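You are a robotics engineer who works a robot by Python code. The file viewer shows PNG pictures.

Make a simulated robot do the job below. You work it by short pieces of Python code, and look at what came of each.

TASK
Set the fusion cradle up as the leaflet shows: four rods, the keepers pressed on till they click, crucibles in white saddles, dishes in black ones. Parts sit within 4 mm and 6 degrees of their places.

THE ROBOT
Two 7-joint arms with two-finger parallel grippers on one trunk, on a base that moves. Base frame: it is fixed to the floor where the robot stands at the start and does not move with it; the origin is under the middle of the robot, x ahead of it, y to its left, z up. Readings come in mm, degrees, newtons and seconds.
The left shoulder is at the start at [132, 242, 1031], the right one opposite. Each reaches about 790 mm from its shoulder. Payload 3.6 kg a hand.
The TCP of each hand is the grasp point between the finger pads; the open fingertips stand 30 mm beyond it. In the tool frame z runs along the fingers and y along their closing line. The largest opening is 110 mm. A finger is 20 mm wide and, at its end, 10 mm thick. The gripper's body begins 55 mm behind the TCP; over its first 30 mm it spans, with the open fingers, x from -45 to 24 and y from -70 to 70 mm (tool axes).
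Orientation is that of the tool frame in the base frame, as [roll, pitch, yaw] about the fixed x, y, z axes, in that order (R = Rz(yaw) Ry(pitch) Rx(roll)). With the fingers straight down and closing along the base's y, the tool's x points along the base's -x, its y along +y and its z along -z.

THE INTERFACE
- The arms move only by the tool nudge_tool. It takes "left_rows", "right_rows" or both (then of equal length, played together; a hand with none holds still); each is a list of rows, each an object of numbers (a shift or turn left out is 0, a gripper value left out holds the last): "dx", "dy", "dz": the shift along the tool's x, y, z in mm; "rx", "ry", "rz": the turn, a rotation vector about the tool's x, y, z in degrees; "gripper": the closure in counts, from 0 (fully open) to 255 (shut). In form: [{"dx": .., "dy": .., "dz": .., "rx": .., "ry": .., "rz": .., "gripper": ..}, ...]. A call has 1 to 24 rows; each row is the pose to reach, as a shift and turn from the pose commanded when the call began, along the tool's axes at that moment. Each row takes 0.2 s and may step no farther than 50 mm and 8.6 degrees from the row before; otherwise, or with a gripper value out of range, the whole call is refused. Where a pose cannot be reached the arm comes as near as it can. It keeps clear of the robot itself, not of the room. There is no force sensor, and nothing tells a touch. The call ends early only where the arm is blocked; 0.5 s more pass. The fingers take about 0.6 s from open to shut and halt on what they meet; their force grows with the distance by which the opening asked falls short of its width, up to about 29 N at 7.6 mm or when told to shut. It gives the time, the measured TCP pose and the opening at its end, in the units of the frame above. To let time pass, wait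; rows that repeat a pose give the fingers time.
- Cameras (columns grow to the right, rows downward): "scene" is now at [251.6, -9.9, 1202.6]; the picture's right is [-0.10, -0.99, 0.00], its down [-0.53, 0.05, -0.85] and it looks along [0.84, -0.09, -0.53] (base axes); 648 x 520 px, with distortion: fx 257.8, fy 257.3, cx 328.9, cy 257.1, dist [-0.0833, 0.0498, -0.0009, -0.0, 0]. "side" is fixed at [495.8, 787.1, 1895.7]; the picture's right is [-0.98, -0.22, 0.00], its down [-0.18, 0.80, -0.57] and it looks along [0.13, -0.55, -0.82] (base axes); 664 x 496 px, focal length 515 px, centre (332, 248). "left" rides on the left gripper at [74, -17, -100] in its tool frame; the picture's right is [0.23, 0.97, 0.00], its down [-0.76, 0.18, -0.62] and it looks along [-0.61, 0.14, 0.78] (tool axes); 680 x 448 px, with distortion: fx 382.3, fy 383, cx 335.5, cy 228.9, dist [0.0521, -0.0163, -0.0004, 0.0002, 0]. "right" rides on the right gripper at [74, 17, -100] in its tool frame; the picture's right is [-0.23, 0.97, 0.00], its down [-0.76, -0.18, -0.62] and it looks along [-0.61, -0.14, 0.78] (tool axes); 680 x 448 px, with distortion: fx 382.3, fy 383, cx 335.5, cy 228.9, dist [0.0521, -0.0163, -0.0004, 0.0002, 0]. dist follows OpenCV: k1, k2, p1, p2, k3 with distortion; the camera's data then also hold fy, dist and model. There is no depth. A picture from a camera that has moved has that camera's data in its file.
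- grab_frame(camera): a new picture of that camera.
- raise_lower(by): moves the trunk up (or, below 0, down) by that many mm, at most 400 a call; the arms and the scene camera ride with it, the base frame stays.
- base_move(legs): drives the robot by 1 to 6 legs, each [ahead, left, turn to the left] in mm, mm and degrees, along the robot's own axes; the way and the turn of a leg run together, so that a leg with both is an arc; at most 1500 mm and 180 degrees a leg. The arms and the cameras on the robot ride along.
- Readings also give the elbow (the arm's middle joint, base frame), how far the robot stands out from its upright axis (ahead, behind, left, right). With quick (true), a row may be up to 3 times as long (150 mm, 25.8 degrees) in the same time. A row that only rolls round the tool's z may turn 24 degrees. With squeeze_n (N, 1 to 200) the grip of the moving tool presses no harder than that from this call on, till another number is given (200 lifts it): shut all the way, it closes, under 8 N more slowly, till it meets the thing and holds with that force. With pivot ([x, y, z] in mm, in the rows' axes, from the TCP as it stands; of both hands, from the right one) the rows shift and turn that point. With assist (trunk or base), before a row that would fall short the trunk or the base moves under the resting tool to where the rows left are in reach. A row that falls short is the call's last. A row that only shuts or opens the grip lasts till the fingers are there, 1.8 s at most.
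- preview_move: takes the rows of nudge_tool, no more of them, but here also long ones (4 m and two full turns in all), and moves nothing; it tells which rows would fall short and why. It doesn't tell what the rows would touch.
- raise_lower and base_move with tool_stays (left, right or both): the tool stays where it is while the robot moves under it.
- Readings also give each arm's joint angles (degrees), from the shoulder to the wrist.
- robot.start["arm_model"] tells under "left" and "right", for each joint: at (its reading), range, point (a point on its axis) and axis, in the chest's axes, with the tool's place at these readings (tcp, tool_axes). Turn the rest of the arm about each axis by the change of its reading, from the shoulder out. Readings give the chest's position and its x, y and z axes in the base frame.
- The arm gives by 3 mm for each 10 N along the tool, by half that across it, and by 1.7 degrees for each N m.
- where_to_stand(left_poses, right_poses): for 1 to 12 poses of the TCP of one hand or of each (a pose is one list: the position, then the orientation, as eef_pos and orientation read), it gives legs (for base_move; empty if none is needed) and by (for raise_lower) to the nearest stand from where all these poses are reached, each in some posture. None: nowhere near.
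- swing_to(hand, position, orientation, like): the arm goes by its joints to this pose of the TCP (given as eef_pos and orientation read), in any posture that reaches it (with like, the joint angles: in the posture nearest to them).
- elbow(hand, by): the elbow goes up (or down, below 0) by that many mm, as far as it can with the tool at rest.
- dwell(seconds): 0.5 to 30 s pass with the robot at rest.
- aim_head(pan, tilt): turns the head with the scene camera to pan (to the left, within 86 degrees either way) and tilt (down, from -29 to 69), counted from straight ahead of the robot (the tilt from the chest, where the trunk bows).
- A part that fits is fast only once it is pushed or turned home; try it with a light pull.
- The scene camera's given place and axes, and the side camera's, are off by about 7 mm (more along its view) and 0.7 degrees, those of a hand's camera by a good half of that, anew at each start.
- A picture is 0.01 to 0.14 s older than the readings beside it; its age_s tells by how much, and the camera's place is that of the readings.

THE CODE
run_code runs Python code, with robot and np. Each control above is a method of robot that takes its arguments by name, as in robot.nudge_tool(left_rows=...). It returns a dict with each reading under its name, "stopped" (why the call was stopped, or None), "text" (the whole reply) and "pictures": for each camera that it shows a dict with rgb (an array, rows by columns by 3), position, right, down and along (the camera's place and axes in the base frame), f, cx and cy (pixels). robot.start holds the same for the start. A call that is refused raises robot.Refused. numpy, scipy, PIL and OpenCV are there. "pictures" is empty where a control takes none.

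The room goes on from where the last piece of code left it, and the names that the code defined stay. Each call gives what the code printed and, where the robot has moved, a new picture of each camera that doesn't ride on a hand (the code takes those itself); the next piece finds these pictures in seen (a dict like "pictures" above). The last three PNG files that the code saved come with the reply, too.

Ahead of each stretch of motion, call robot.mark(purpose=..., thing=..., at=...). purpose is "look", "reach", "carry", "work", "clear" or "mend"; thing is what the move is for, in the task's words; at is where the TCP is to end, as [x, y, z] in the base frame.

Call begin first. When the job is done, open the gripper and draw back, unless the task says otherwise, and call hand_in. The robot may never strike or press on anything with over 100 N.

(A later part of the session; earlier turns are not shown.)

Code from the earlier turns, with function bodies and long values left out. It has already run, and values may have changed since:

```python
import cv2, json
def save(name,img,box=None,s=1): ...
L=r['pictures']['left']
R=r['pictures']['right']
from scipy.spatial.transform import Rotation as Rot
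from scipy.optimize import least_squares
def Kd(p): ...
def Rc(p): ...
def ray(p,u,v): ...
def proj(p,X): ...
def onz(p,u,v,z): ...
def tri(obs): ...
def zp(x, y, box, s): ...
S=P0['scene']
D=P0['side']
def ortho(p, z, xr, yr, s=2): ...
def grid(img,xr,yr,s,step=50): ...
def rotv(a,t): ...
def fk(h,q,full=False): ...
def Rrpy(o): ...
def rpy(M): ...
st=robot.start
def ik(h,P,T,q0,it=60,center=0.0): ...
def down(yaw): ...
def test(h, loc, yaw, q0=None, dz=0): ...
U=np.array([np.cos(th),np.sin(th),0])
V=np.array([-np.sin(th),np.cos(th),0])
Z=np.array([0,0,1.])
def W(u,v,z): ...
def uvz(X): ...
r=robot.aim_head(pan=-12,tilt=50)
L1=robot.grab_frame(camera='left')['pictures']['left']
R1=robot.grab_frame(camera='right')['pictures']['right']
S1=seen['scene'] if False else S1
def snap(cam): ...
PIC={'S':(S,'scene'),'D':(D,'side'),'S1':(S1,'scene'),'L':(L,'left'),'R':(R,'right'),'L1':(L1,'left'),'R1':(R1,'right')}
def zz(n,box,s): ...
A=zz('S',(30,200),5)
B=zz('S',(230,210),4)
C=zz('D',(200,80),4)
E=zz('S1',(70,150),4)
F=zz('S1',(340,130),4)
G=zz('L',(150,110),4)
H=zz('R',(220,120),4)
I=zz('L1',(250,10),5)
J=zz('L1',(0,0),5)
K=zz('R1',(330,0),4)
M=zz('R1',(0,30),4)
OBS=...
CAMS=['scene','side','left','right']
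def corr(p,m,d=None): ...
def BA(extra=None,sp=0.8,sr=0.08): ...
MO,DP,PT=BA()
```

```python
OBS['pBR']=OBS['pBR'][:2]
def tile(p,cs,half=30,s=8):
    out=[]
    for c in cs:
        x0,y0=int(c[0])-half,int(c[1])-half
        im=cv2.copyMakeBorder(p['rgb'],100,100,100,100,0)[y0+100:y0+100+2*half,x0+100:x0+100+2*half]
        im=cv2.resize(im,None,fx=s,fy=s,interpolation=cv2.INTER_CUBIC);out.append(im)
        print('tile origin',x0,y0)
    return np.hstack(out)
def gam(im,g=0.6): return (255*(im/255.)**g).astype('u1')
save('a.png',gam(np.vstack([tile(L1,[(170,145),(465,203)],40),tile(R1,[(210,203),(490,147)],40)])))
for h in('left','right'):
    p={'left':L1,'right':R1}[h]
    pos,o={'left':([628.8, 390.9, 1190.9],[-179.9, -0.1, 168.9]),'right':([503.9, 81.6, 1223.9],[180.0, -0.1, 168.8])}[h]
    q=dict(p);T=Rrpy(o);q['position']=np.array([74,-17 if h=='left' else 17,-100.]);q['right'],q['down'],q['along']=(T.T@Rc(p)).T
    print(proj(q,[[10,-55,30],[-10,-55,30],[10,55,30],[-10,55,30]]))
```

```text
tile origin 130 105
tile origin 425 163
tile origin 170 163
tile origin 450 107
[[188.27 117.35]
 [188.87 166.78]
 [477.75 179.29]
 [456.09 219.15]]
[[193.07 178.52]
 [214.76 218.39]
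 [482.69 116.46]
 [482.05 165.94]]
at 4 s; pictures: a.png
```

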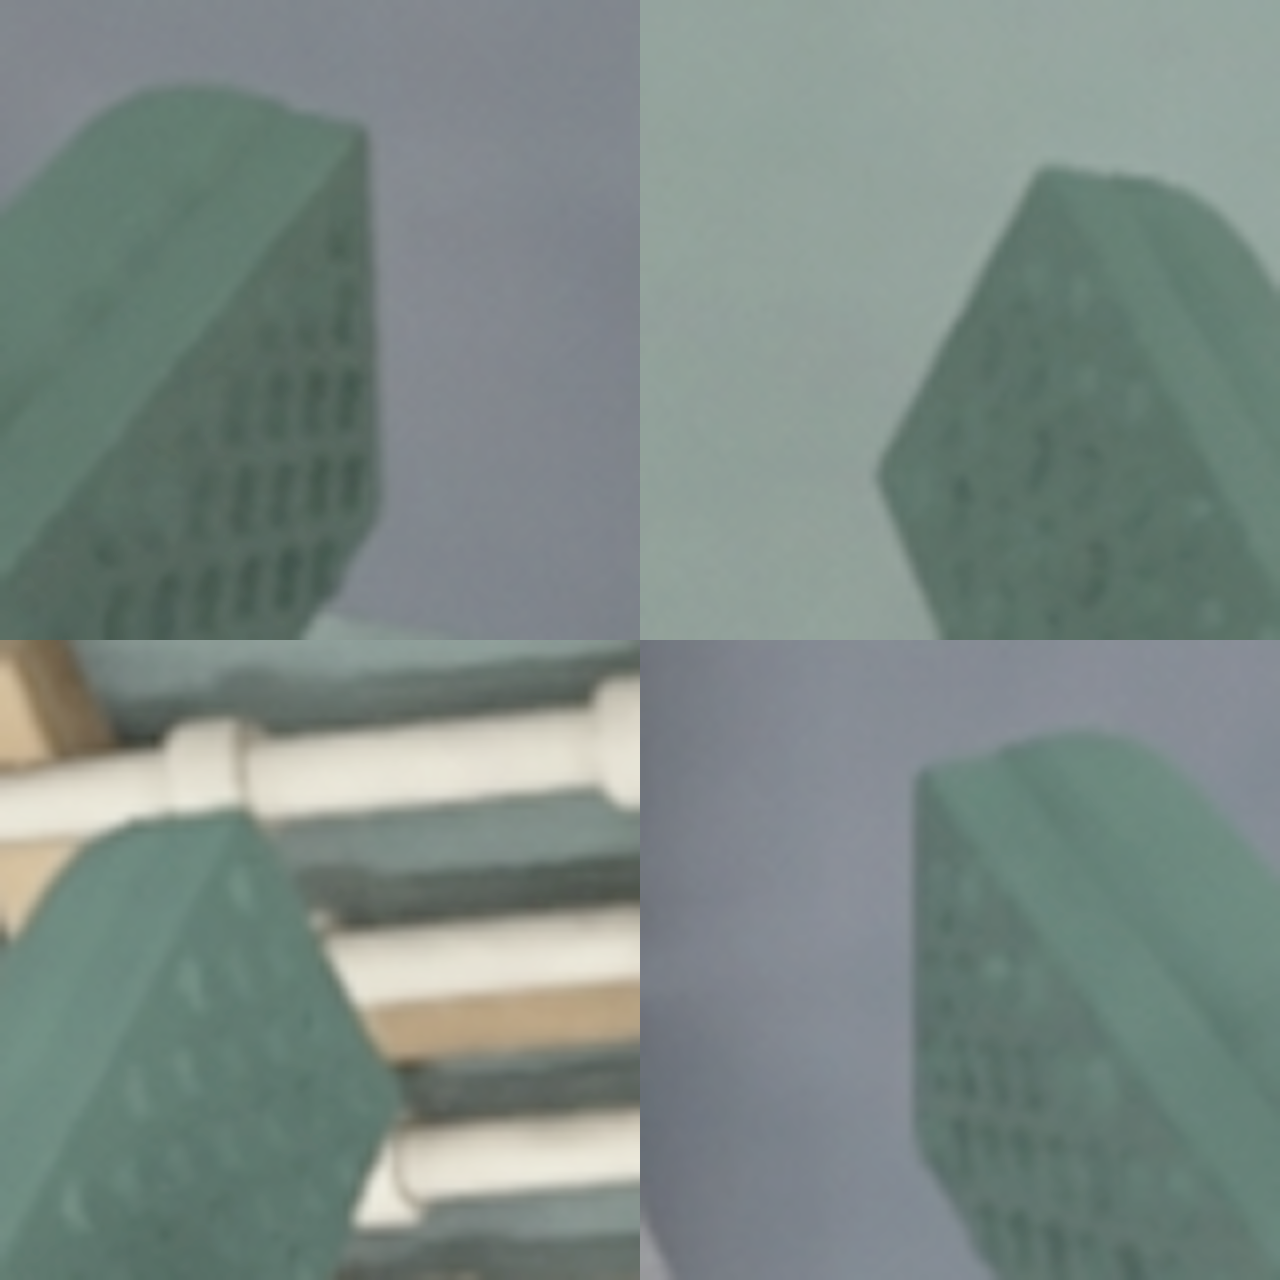

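```python
NOM={}
for h,sg in(('left',-1),('right',1)):
    q=dict({'left':L1,'right':R1}[h]);q['position']=np.array([74,17.*sg,-100.])
    q['right']=np.array([-0.2265*sg,0.974,0]);q['along']=np.array([-0.6075,-0.141*sg,0.7817]);q['down']=np.cross(q['along'],q['right']);NOM[h]=q
FT={'left':np.array([[175.6,120.4],[177.2,168.9],[474.8,183.1],[454.1,221.6]]),'right':np.array([[199.9,183.4],[219.9,219.7],[484.3,122.7],[483.8,169.4]])}
def extra(mo,dp,X):
    rs=[]
    for h in('left','right'):
        w=9.6
        rs+=list(((proj(corr(NOM[h],mo[h]),[[w,-55,30],[-w,-55,30],[w,55,30],[-w,55,30]])-FT[h])/0.8).ravel())
    for g,s in((['K1h1','K1h2','K1fr','K1fl','K2h1','K2h2','K3h1','K3h2'],.3),(['pFR','pFL','pBR','pBL'],.3),(['RL1','RL2','LL1','LL2'],.2),(['RH1','RH2','LH1','LH2'],.2),
       (['W1nl','W1nr','W1fr','W1fl'],.3),(['dish1','dish2','dish3'],.3),(['cruc1','cruc2','cruc3'],.3),([k for k in X if k[0]=='r'],.3)):
        z=np.array([X[k][2] for k in g]);rs+=list((z-z.mean())/s)
    return np.array(rs)
MO,DP,PT=BA(extra,1.0,0.08)
for h in('left','right'):
    w=9.6;print(proj(corr(NOM[h],MO[h]),[[w,-55,30],[-w,-55,30],[w,55,30],[-w,55,30]])-FT[h])
for k,X in PT.items():print(k,uvz(X))
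```

```text
S rms 0.27 [-0.29 -0.37 -0.14  0.01  0.02  0.03] [('pFR', [-1.5, 0.0])]
D rms 0.52 [ 0.23 -0.29  0.13  0.01  0.01  0.01] [('pFL', [-0.5, 1.1]), ('W1nl', [-0.3, 1.3]), ('r1c1', [-0.4, 1.9]), ('r1c4', [0.9, -1.7]), ('cruc2', [0.3, -1.1])]
S1 rms 0.31 [ 0.39 -0.06 -0.23 -0.02  0.01 -0.04] [('W1nl', [0.7, -1.9])]
L rms 0.30 [-0.34 -0.5  -0.13 -0.05  0.    0.02] []
R rms 0.27 [ 0.35  0.01  0.05 -0.05 -0.07  0.01] []
L1 rms 0.20 [-0.31 -0.08 -1.3   0.05  0.02 -0.02] []
R1 rms 0.33 [-0.03  1.49  1.82  0.06  0.04 -0.  ] [('RL2', [0.5, 1.2])]
scene [ 5.25  1.79 13.16 -0.49  0.32  0.26] +- [1.03 1.09 0.98 0.1  0.09 0.09]
side [-2.59 -6.75  2.93 -0.42 -0.05 -0.27] +- [2.64 2.66 2.82 0.14 0.15 0.13]
left [ 2.03 -1.64  4.54  0.14  0.15  0.16] +- [0.38 0.4  0.37 0.14 0.12 0.09]
right [-0.79 -1.06 -2.7  -0.03 -0.23 -0.06] +- [0.38 0.37 0.41 0.12 0.12 0.09]
[[-0.   -0.2 ]
 [ 0.08  0.23]
 [ 0.26 -0.18]
 [-0.15  0.48]]
[[ 0.15 -0.6 ]
 [ 0.14  0.43]
 [-0.23  0.17]
 [-0.36 -0.25]]
K1h1 [487.54 320.94 890.01]
K1h2 [486.45 296.97 890.04]
K1fr [493.59 263.07 890.08]
K1fl [497.67 354.06 890.11]
K2h1 [804.67 142.58 890.03]
K2h2 [828.63 142.19 890.14]
K3h1 [755.04 601.33 890.14]
K3h2 [779.47 601.27 890.11]
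pFR [544.42 224.52 888.57]
pFL [544.57 523.77 888.69]
pBR [751.67 225.01 888.61]
pBL [750.42 523.99 888.69]
RL1 [585.62 256.14 948.51]
RL2 [609.75 256.12 948.54]
RH1 [685.71 256.06 983.44]
RH2 [709.13 256.09 983.33]
LL1 [585.43 492.27 948.42]
LL2 [609.26 492.24 948.43]
LH1 [685.52 492.07 983.41]
LH2 [708.97 492.03 983.32]
W1nl [478.69  18.85 893.54]
W1nr [477.46 -70.05 893.84]
W1fr [533.22 -70.92 894.06]
W1fl [534.45  17.46 894.06]
r1c1 [627.99  94.41 900.77]
r1c2 [620.18  26.69 900.81]
r1c3 [611.96 -42.69 900.7 ]
r1c4 [ 604.25 -111.16  900.67]
r2c1 [665.65  90.4  900.59]
r2c2 [657.42  22.27 900.86]
r2c3 [649.82 -47.62 900.69]
r2c4 [ 642.2  -115.57  900.69]
r3c1 [707.09  85.91 900.65]
r3c2 [699.28  17.82 900.69]
r3c3 [691.95 -51.87 900.61]
r3c4 [ 684.11 -120.47  900.67]
r4c1 [746.55  81.48 900.69]
r4c2 [739.09  12.96 900.73]
r4c3 [731.1  -56.51 900.71]
r4c4 [ 723.74 -124.65  900.76]
dish1 [508.13 156.19 893.14]
dish2 [ 517.73 -121.22  893.12]
dish3 [633.61 172.56 893.2 ]
cruc1 [529.27  69.76 914.87]
cruc2 [ 507.27 -206.9   914.71]
cruc3 [714.55 169.13 914.78]
W2 [822.3   22.22 895.55]
W3 [ 761.81 -224.53  894.52]
B1 [ 602.48 -213.62  895.38]
B2 [ 831.25 -117.51  895.8 ]
B3 [836.82 222.07 896.58]
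at 4 s; pictures: none, as the robot has not moved
```

```python
def cp(n): return corr(PIC[n][0],MO[PIC[n][1]],DP.get(n))
def plane(p,O,ex,ey,xr,yr,s=8,step=10,g=1):
    xs=np.arange(xr[0],xr[1],1/s);ys=np.arange(yr[1],yr[0],-1/s)
    X,Y=np.meshgrid(xs,ys)
    Pw=np.array(O)+X[...,None]*ex+Y[...,None]*ey
    K_,d=Kd(p);c=(Pw-np.array(p['position']))@Rc(p)
    x=c[...,0]/c[...,2];y=c[...,1]/c[...,2];r2=x*x+y*y
    k=1+d[0]*r2+d[1]*r2*r2
    u=K_[0,0]*(x*k+2*d[2]*x*y+d[3]*(r2+2*x*x))+K_[0,2];v=K_[1,1]*(y*k+d[2]*(r2+2*y*y)+2*d[3]*x*y)+K_[1,2]
    u[(c[...,2]<=0)|(r2>3)]=-10
    im=cv2.remap(p['rgb'],u.astype('f4'),v.astype('f4'),cv2.INTER_CUBIC)
    if g!=1: im=gam(im,g)
    if step:
        for a in range(int(np.ceil(xr[0]/step))*step,int(np.ceil(xr[1])),step):
            cc=int(round((a-xr[0])*s));im[::5,cc:cc+1]=(255,255,0);cv2.putText(im,str(abs(a)) if xr[1]<0 and False else str(a),(cc+2,12),0,.4,(255,255,0),1)
        for a in range(int(np.ceil(yr[0]/step))*step,int(np.ceil(yr[1])),step):
            rr=int(round((yr[1]-a)*s));im[rr:rr+1,::5]=(255,255,0);cv2.putText(im,str(a),(2,rr-2),0,.4,(255,255,0),1)
    return im
def top(p,z,ur,vr,s=6,step=10,g=1): # image right = +u, up = +v
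    return plane(p,[0,0,z],U,V,ur,vr,s,step,g)
save('a.png',np.vstack([plane(cp('L1'),W(0,265,0),U,Z,(590,760),(915,995),8),plane(cp('S1'),W(0,483,0),U,Z,(590,760),(915,995),8)]))
save('b.png',np.vstack([top(cp(n),940,(540,655),(v-18,v+18),10) for n,v in(('L1',492),('S1',492),('R1',256),('S1',256))]))
save('c.png',np.vstack([top(cp(n),975,(640,755),(v-18,v+18),10) for n,v in(('L1',492),('S1',492),('R1',256),('L1',256))]))
```

```text
at 4 s; pictures: a.png, b.png, c.png
```

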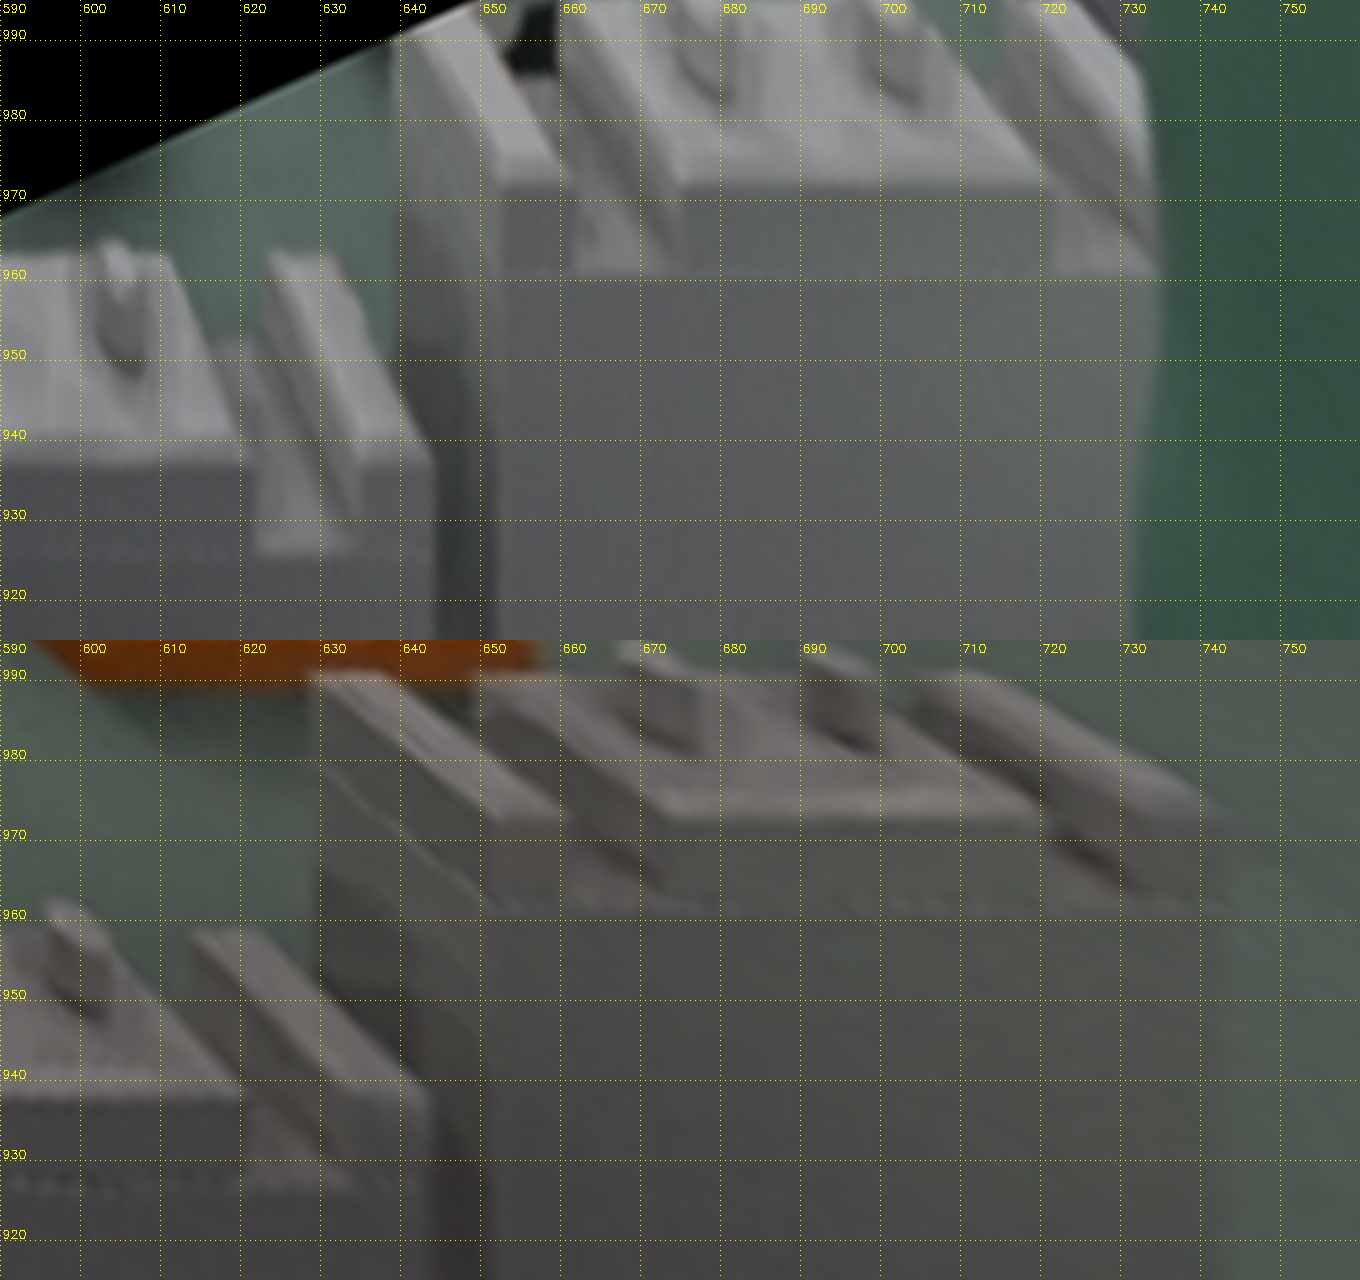

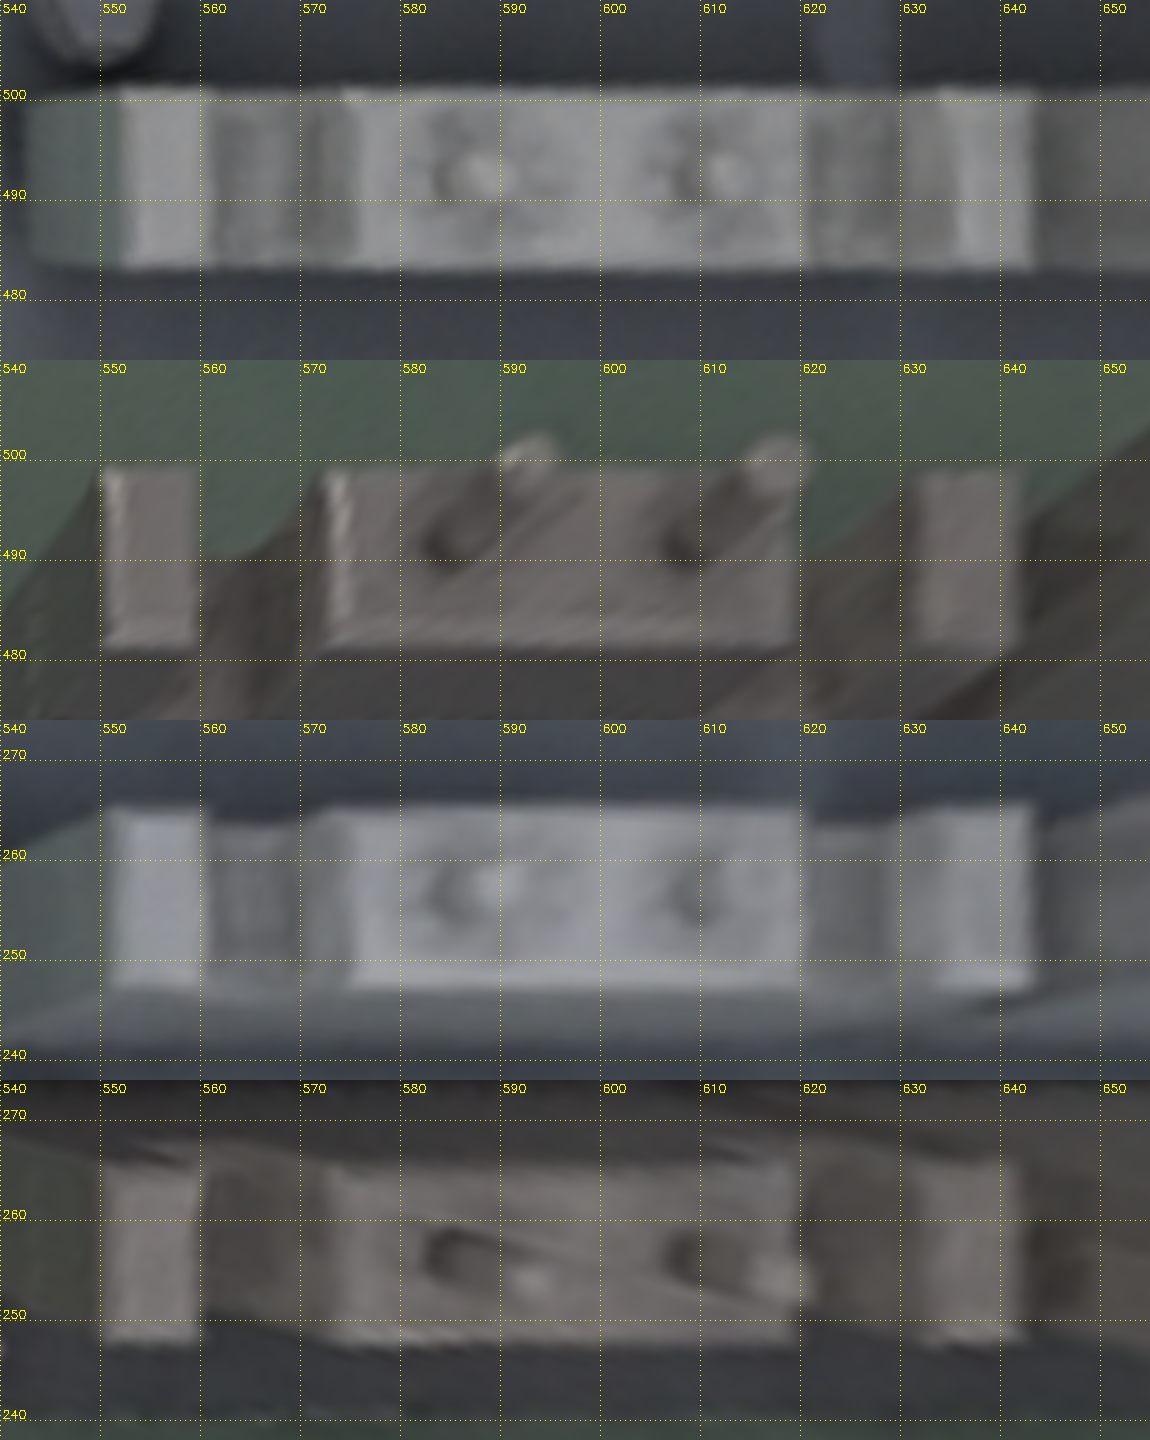

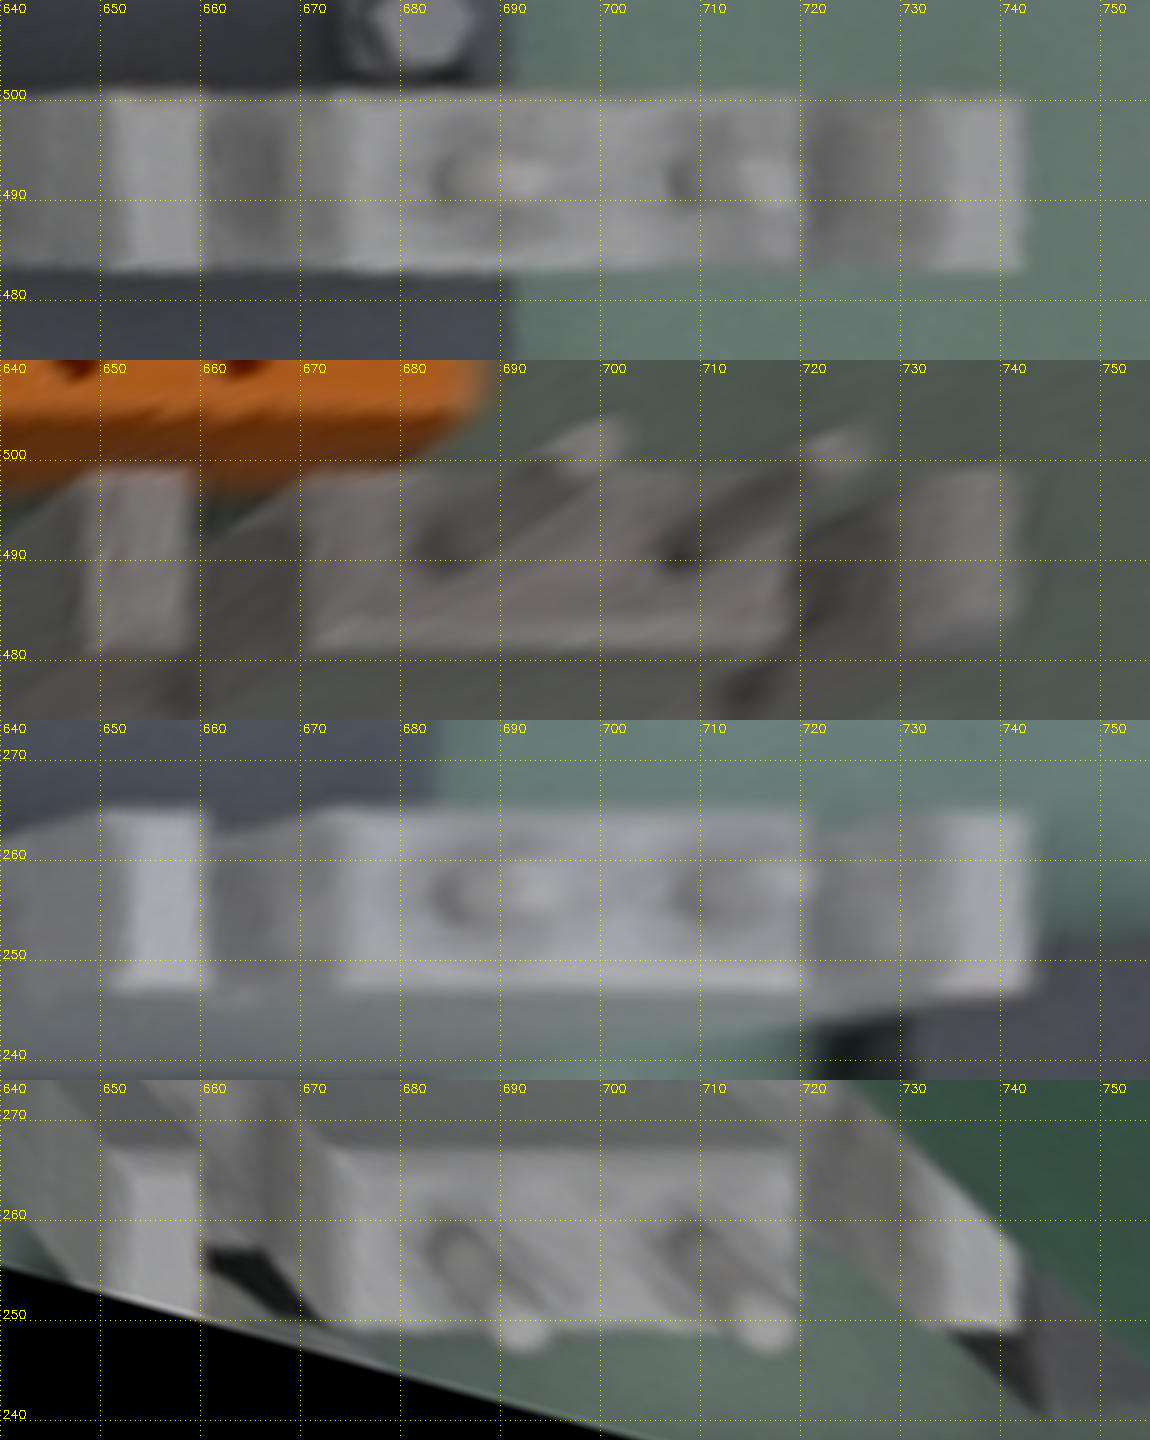

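```python
def rodframe(i):
    Pp=np.array([PT['r%dc%d'%(i,j)] for j in(1,2,3,4)]);c=Pp.mean(0);d=Pp[0]-Pp[3];d[2]=0;d/=np.linalg.norm(d);return c,d
c,d=rodframe(1)
n=np.cross(Z,d)
save('a.png',np.vstack([plane(cp(k),c,d,n,(-140,140),(-15,15),5) for k in('R1','S1','R','S')]))
for i in(1,2,3,4):
    c,d=rodframe(i);print(uvz(c),np.degrees(np.arctan2(d[1],d[0])))
# commanded pose tracking
CMD={'left':(np.array([628.8,390.9,1190.9]),Rrpy([-179.9,-0.1,168.9])),'right':(np.array([503.9,81.6,1223.9]),Rrpy([180,-0.1,168.8]))}
GR={'left':0,'right':0};LAST=r;LOG=[]
def cnt(w): return float(np.clip(255*(1-w/110.),0,255))
from scipy.interpolate import CubicHermiteSpline
def path(h,wps,step=45,rstep=7.5,yawstep=20,blend=0):
    """wps: list of dict(p,R,g,step). straight legs; corners rounded by blend mm"""
    p0,R0=CMD[h];g0=GR[h];out=[]
    for w in wps:
        p1=np.array(w.get('p',p0),float);R1_=w.get('R',R0);g1=w.get('g',g0)
        rv=Rot.from_matrix(R0.T@R1_).as_rotvec()
        if 'turn' in w: rv=np.array([0,0,np.radians(w['turn'])]);R1_=R0@Rot.from_rotvec(rv).as_matrix()
        n=max(1,int(np.ceil(np.linalg.norm(p1-p0)/w.get('step',step)-1e-6)),int(np.ceil(np.degrees(np.linalg.norm(rv))/rstep-1e-6)),w.get('n',1))
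        for k in range(1,n+1):
            s=k/n;out.append((p0+(p1-p0)*s,R0@Rot.from_rotvec(rv*s).as_matrix(),g0+(g1-g0)*s if not w.get('gnow') else g1))
        p0,R0,g0=p1,R1_,g1
    return out
def rows(h,poses):
    p0,R0=CMD[h];rr=[]
    for p,Rm,g in poses:
        dd=R0.T@(p-p0);rv=Rot.from_matrix(R0.T@Rm).as_rotvec(degrees=True)
        rr.append(dict(dx=float(dd[0]),dy=float(dd[1]),dz=float(dd[2]),rx=float(rv[0]),ry=float(rv[1]),rz=float(rv[2]),gripper=float(g)))
    return rr
def report(r,hs):
    for h in hs:
        p=np.array(r[h+'_eef_pos']);T=Rrpy(r[h+'_orientation'])
        print(h,'uvz',uvz(p),'err',uvz(p-CMD[h][0]),'rot err',uvz(Rot.from_matrix(T@CMD[h][1].T).as_rotvec(degrees=True)),'w',r[h+'_width'],'q',np.round(r[h+'_joint angles']).astype(int).tolist(),'elb',uvz(r[h+'_elbow']).round())
    print('t',r['time'],'stopped',r['stopped'],'chest',r['chest position'])
def play(quiet=False,**kw):
    global LAST
    ps={h:list(kw.pop(h)) for h in('left','right') if h in kw}
    n=max(len(v) for v in ps.values())
    for h in ps: ps[h]+=[ps[h][-1]]*(n-len(ps[h]))
    nch=int(np.ceil(n/24));cut=[int(round(n*i/nch)) for i in range(nch+1)]
    for a,b in zip(cut[:-1],cut[1:]):
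        r=robot.nudge_tool(**{h+'_rows':rows(h,ps[h][a:b]) for h in ps},**kw)
        LAST=r
        for h in ps: CMD[h]=ps[h][b-1][:2];GR[h]=ps[h][b-1][2]
        LOG.append(({h:CMD[h] for h in CMD},{k:v for k,v in r.items() if k!='pictures'}))
        if r['stopped']:
            print(r['text']);report(r,ps);raise RuntimeError('stopped: '+str(r['stopped']))
    if not quiet: report(r,ps)
    return r
def prev(h,poses):
    idx=np.unique(np.linspace(0,len(poses)-1,min(24,len(poses))).round().astype(int))
    print(robot.preview_move(**{h+'_rows':rows(h,[poses[i] for i in idx])})['text'])
def dn(a): return down(a-11)   # yaw in the bench frame
def smooth(h,pts,R1_=None,g=None,step=42,rad=40,turn=None,rs=(0,1),gs=(0,1),rstep=8.0,endstep=None):
    """polyline with rounded corners; turn and grip change run along it"""
    p0,R0=CMD[h];g0=GR[h];g=g0 if g is None else g
    Pq=[p0]+[np.array(p,float) for p in pts];dense=[Pq[0]]
    for i in range(1,len(Pq)-1):
        a,b,c=Pq[i-1],Pq[i],Pq[i+1];la,lc=np.linalg.norm(b-a),np.linalg.norm(c-b)
        ra=min(rad,la*(.5 if i>1 else .6));rc=min(rad,lc*(.5 if i<len(Pq)-2 else .6))
        s0=b+(a-b)/la*ra;s1=b+(c-b)/lc*rc
        dense+=[(1-t)**2*s0+2*t*(1-t)*b+t*t*s1 for t in np.linspace(0,1,12)]
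    dense=np.array(dense+[Pq[-1]]);sl=np.r_[0,np.cumsum(np.linalg.norm(np.diff(dense,axis=0),axis=1))]
    if R1_ is None: R1_=R0
    rv=Rot.from_matrix(R0.T@R1_).as_rotvec()
    if turn is not None and np.sign(-rv[2])!=np.sign(turn): rv=rv*(1-2*np.pi/np.linalg.norm(rv))
    ang=np.degrees(np.linalg.norm(rv))
    ss=np.linspace(0,1,801);Lt=max(sl[-1],1e-6)
    rate=np.full_like(ss,Lt/step)
    if endstep: rate=np.maximum(rate,Lt/(endstep+0.6*(1-ss)*Lt))
    rate=np.maximum(rate,np.where((ss>=rs[0])&(ss<=rs[1]),ang/rstep/(rs[1]-rs[0]),0))
    cum=np.r_[0,np.cumsum((rate[1:]+rate[:-1])/2*np.diff(ss))];n=max(1,int(np.ceil(cum[-1])))
    out=[]
    for s in np.interp(np.arange(1,n+1)/n*cum[-1],cum,ss):
        p=np.array([np.interp(s*sl[-1],sl,dense[:,k]) for k in range(3)])
        a=np.clip((s-rs[0])/(rs[1]-rs[0]),0,1);b=np.clip((s-gs[0])/(gs[1]-gs[0]),0,1)
        out.append((p,R0@Rot.from_rotvec(rv*a).as_matrix(),g0+(g-g0)*b))
    return out
c,d=rodframe(1);yaw1=np.degrees(np.arctan2(d[1],d[0]))
ps=smooth('right',[c+Z*130],down(yaw1),cnt(32));print(len(ps));prev('right',ps)
```

```text
[616.09  -8.19 900.74] 72.41442226196072
[653.77 -12.63 900.71] 72.5046365540269
[695.61 -17.15 900.65] 72.64819373295182
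[735.12 -21.68 900.72] 72.68704343919012
13
every row is in reach
at 4 s; pictures: scene, side, a.png
```

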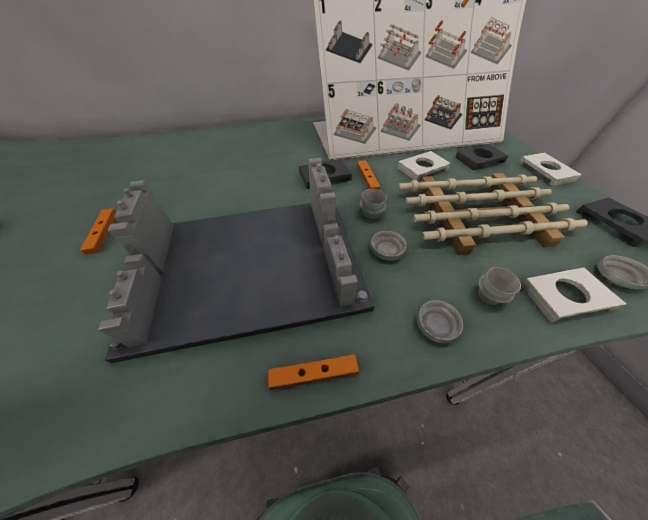

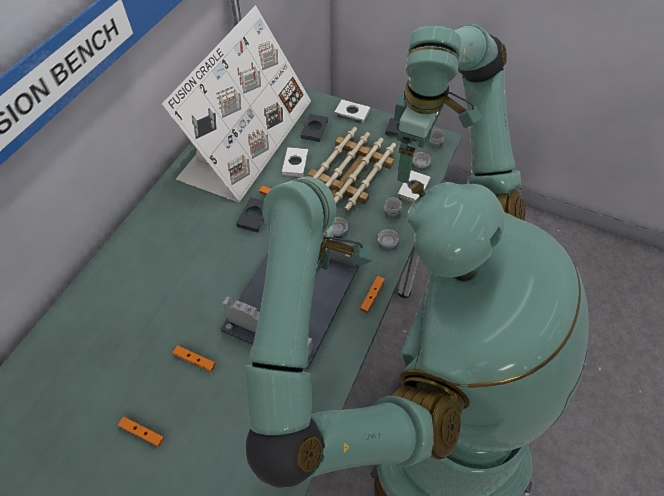

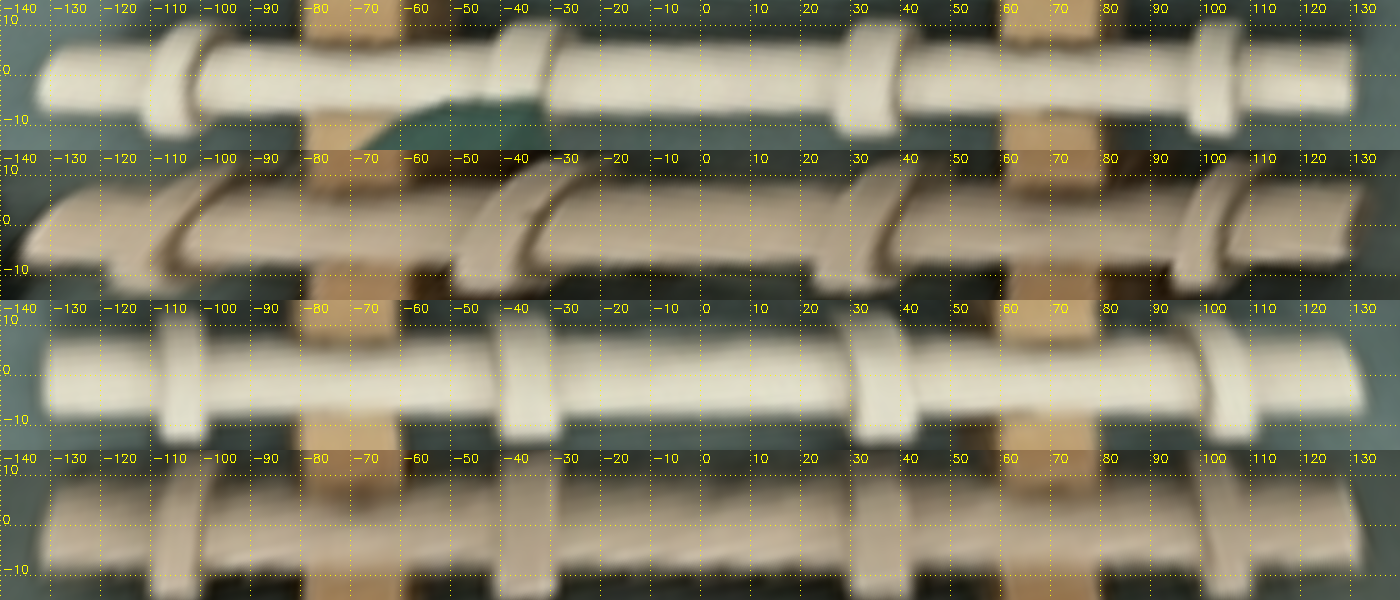

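```python
c,d=rodframe(1)
pr=smooth('right',[c+Z*170-U*20+V*20,c+Z*70],down(yaw1),cnt(32),rs=(0,.85),endstep=20)
pl=smooth('left',[W(640,590,1170),W(740,590,1120)],dn(0),cnt(34),turn=1,rad=80)
print(len(pr),len(pl),[round(rpy(p[1])[2]) for p in pl]);prev('right',pr);prev('left',pl)
```

```text
14 23 [177, -175, -168, -160, -152, -144, -136, -128, -121, -113, -105, -97, -89, -81, -74, -66, -58, -50, -42, -34, -27, -19, -11]
every row is in reach
left hand would fall short: row 23 (row 23: joint 7 at its end (1 is at the shoulder); short by 6.0 mm and 201.0 degrees; another posture of the arm reaches the last pose; with assist the robot looks for a place from which the rows are in reach)
at 4 s; pictures: scene, side
```

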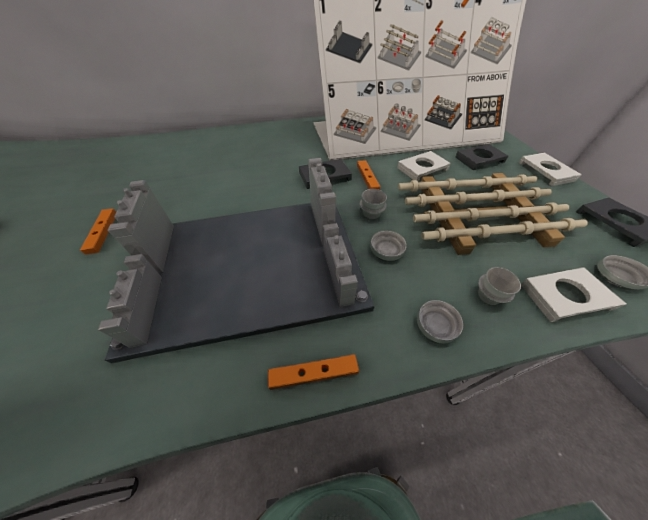

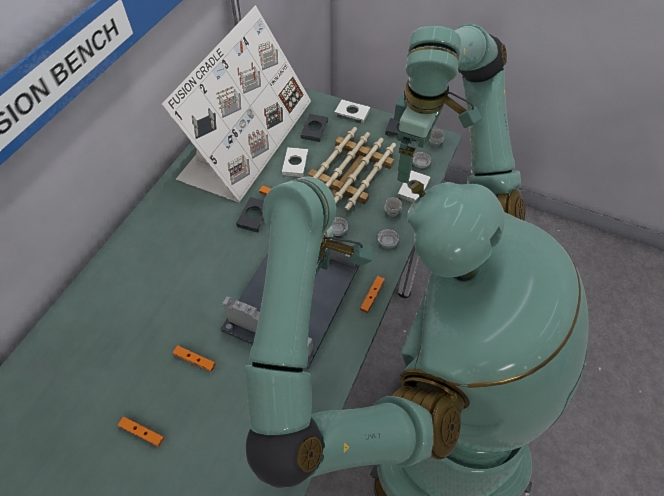

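```python
def rows(h,poses):
    p0,R0=CMD[h];rr=[];pv=np.zeros(3)
    for p,Rm,g in poses:
        dd=R0.T@(p-p0);rv=Rot.from_matrix(R0.T@Rm).as_rotvec(degrees=True)
        nn=np.linalg.norm(rv)
        if nn>90:
            alt=rv*(1-360/nn)
            if np.linalg.norm(alt-pv)<np.linalg.norm(rv-pv): rv=alt
        pv=rv
        rr.append(dict(dx=float(dd[0]),dy=float(dd[1]),dz=float(dd[2]),rx=float(rv[0]),ry=float(rv[1]),rz=float(rv[2]),gripper=float(g)))
    return rr
t=robot.preview_move(left_rows=rows('left',pl))['text'];print(t)
if 'every row' in t:
    robot.mark(purpose='reach',thing='first rod',at=list(pr[-1][0]))
    play(right=pr,left=pl)
    def snap(cam,name=None):
        p=dict(robot.grab_frame(camera=cam)['pictures'][cam]);p['cam']=cam
        p['cmd']=dict(CMD);p['read']={k:v for k,v in LAST.items() if k not in('pictures','text')}
        if name: PIC[name]=(p,cam)
        return p
    R2=snap('right','R2');L2=snap('left','L2')
    save('a.png',R2['rgb'],s=2);save('b.png',L2['rgb'],s=2)
    for h,p in(('left',L2),('right',R2)):
        T=Rrpy(LAST[h+'_orientation']);print(h,T.T@(p['position']-np.array(LAST[h+'_eef_pos'])),CMD[h][1].T@(p['position']-CMD[h][0]))
```

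```text
every row is in reach
left uvz [ 741.21  590.68 1120.6 ] err [1.21 0.68 0.6 ] rot err [-0.2  0.2  0.4] w 33.8 q [144, 36, -96, 71, -128, 150, -22] elb [ 524.  736. 1186.]
right uvz [615.17  -7.15 970.4 ] err [-0.93  1.04 -0.34] rot err [0.11 0.09 0.39] w 32.1 q [132, 72, -91, 119, -122, 133, -84] elb [ 412. -195. 1077.]
t 9.5 stopped None chest [339.9, 274.0, 1035.9]
left [  74.13  -16.43 -101.62] [  75.57  -17.99 -101.9 ]
right [ 71.76  15.67 -98.4 ] [ 72.61  14.32 -98.16]
at 9 s; pictures: scene, side, a.png, b.png
```

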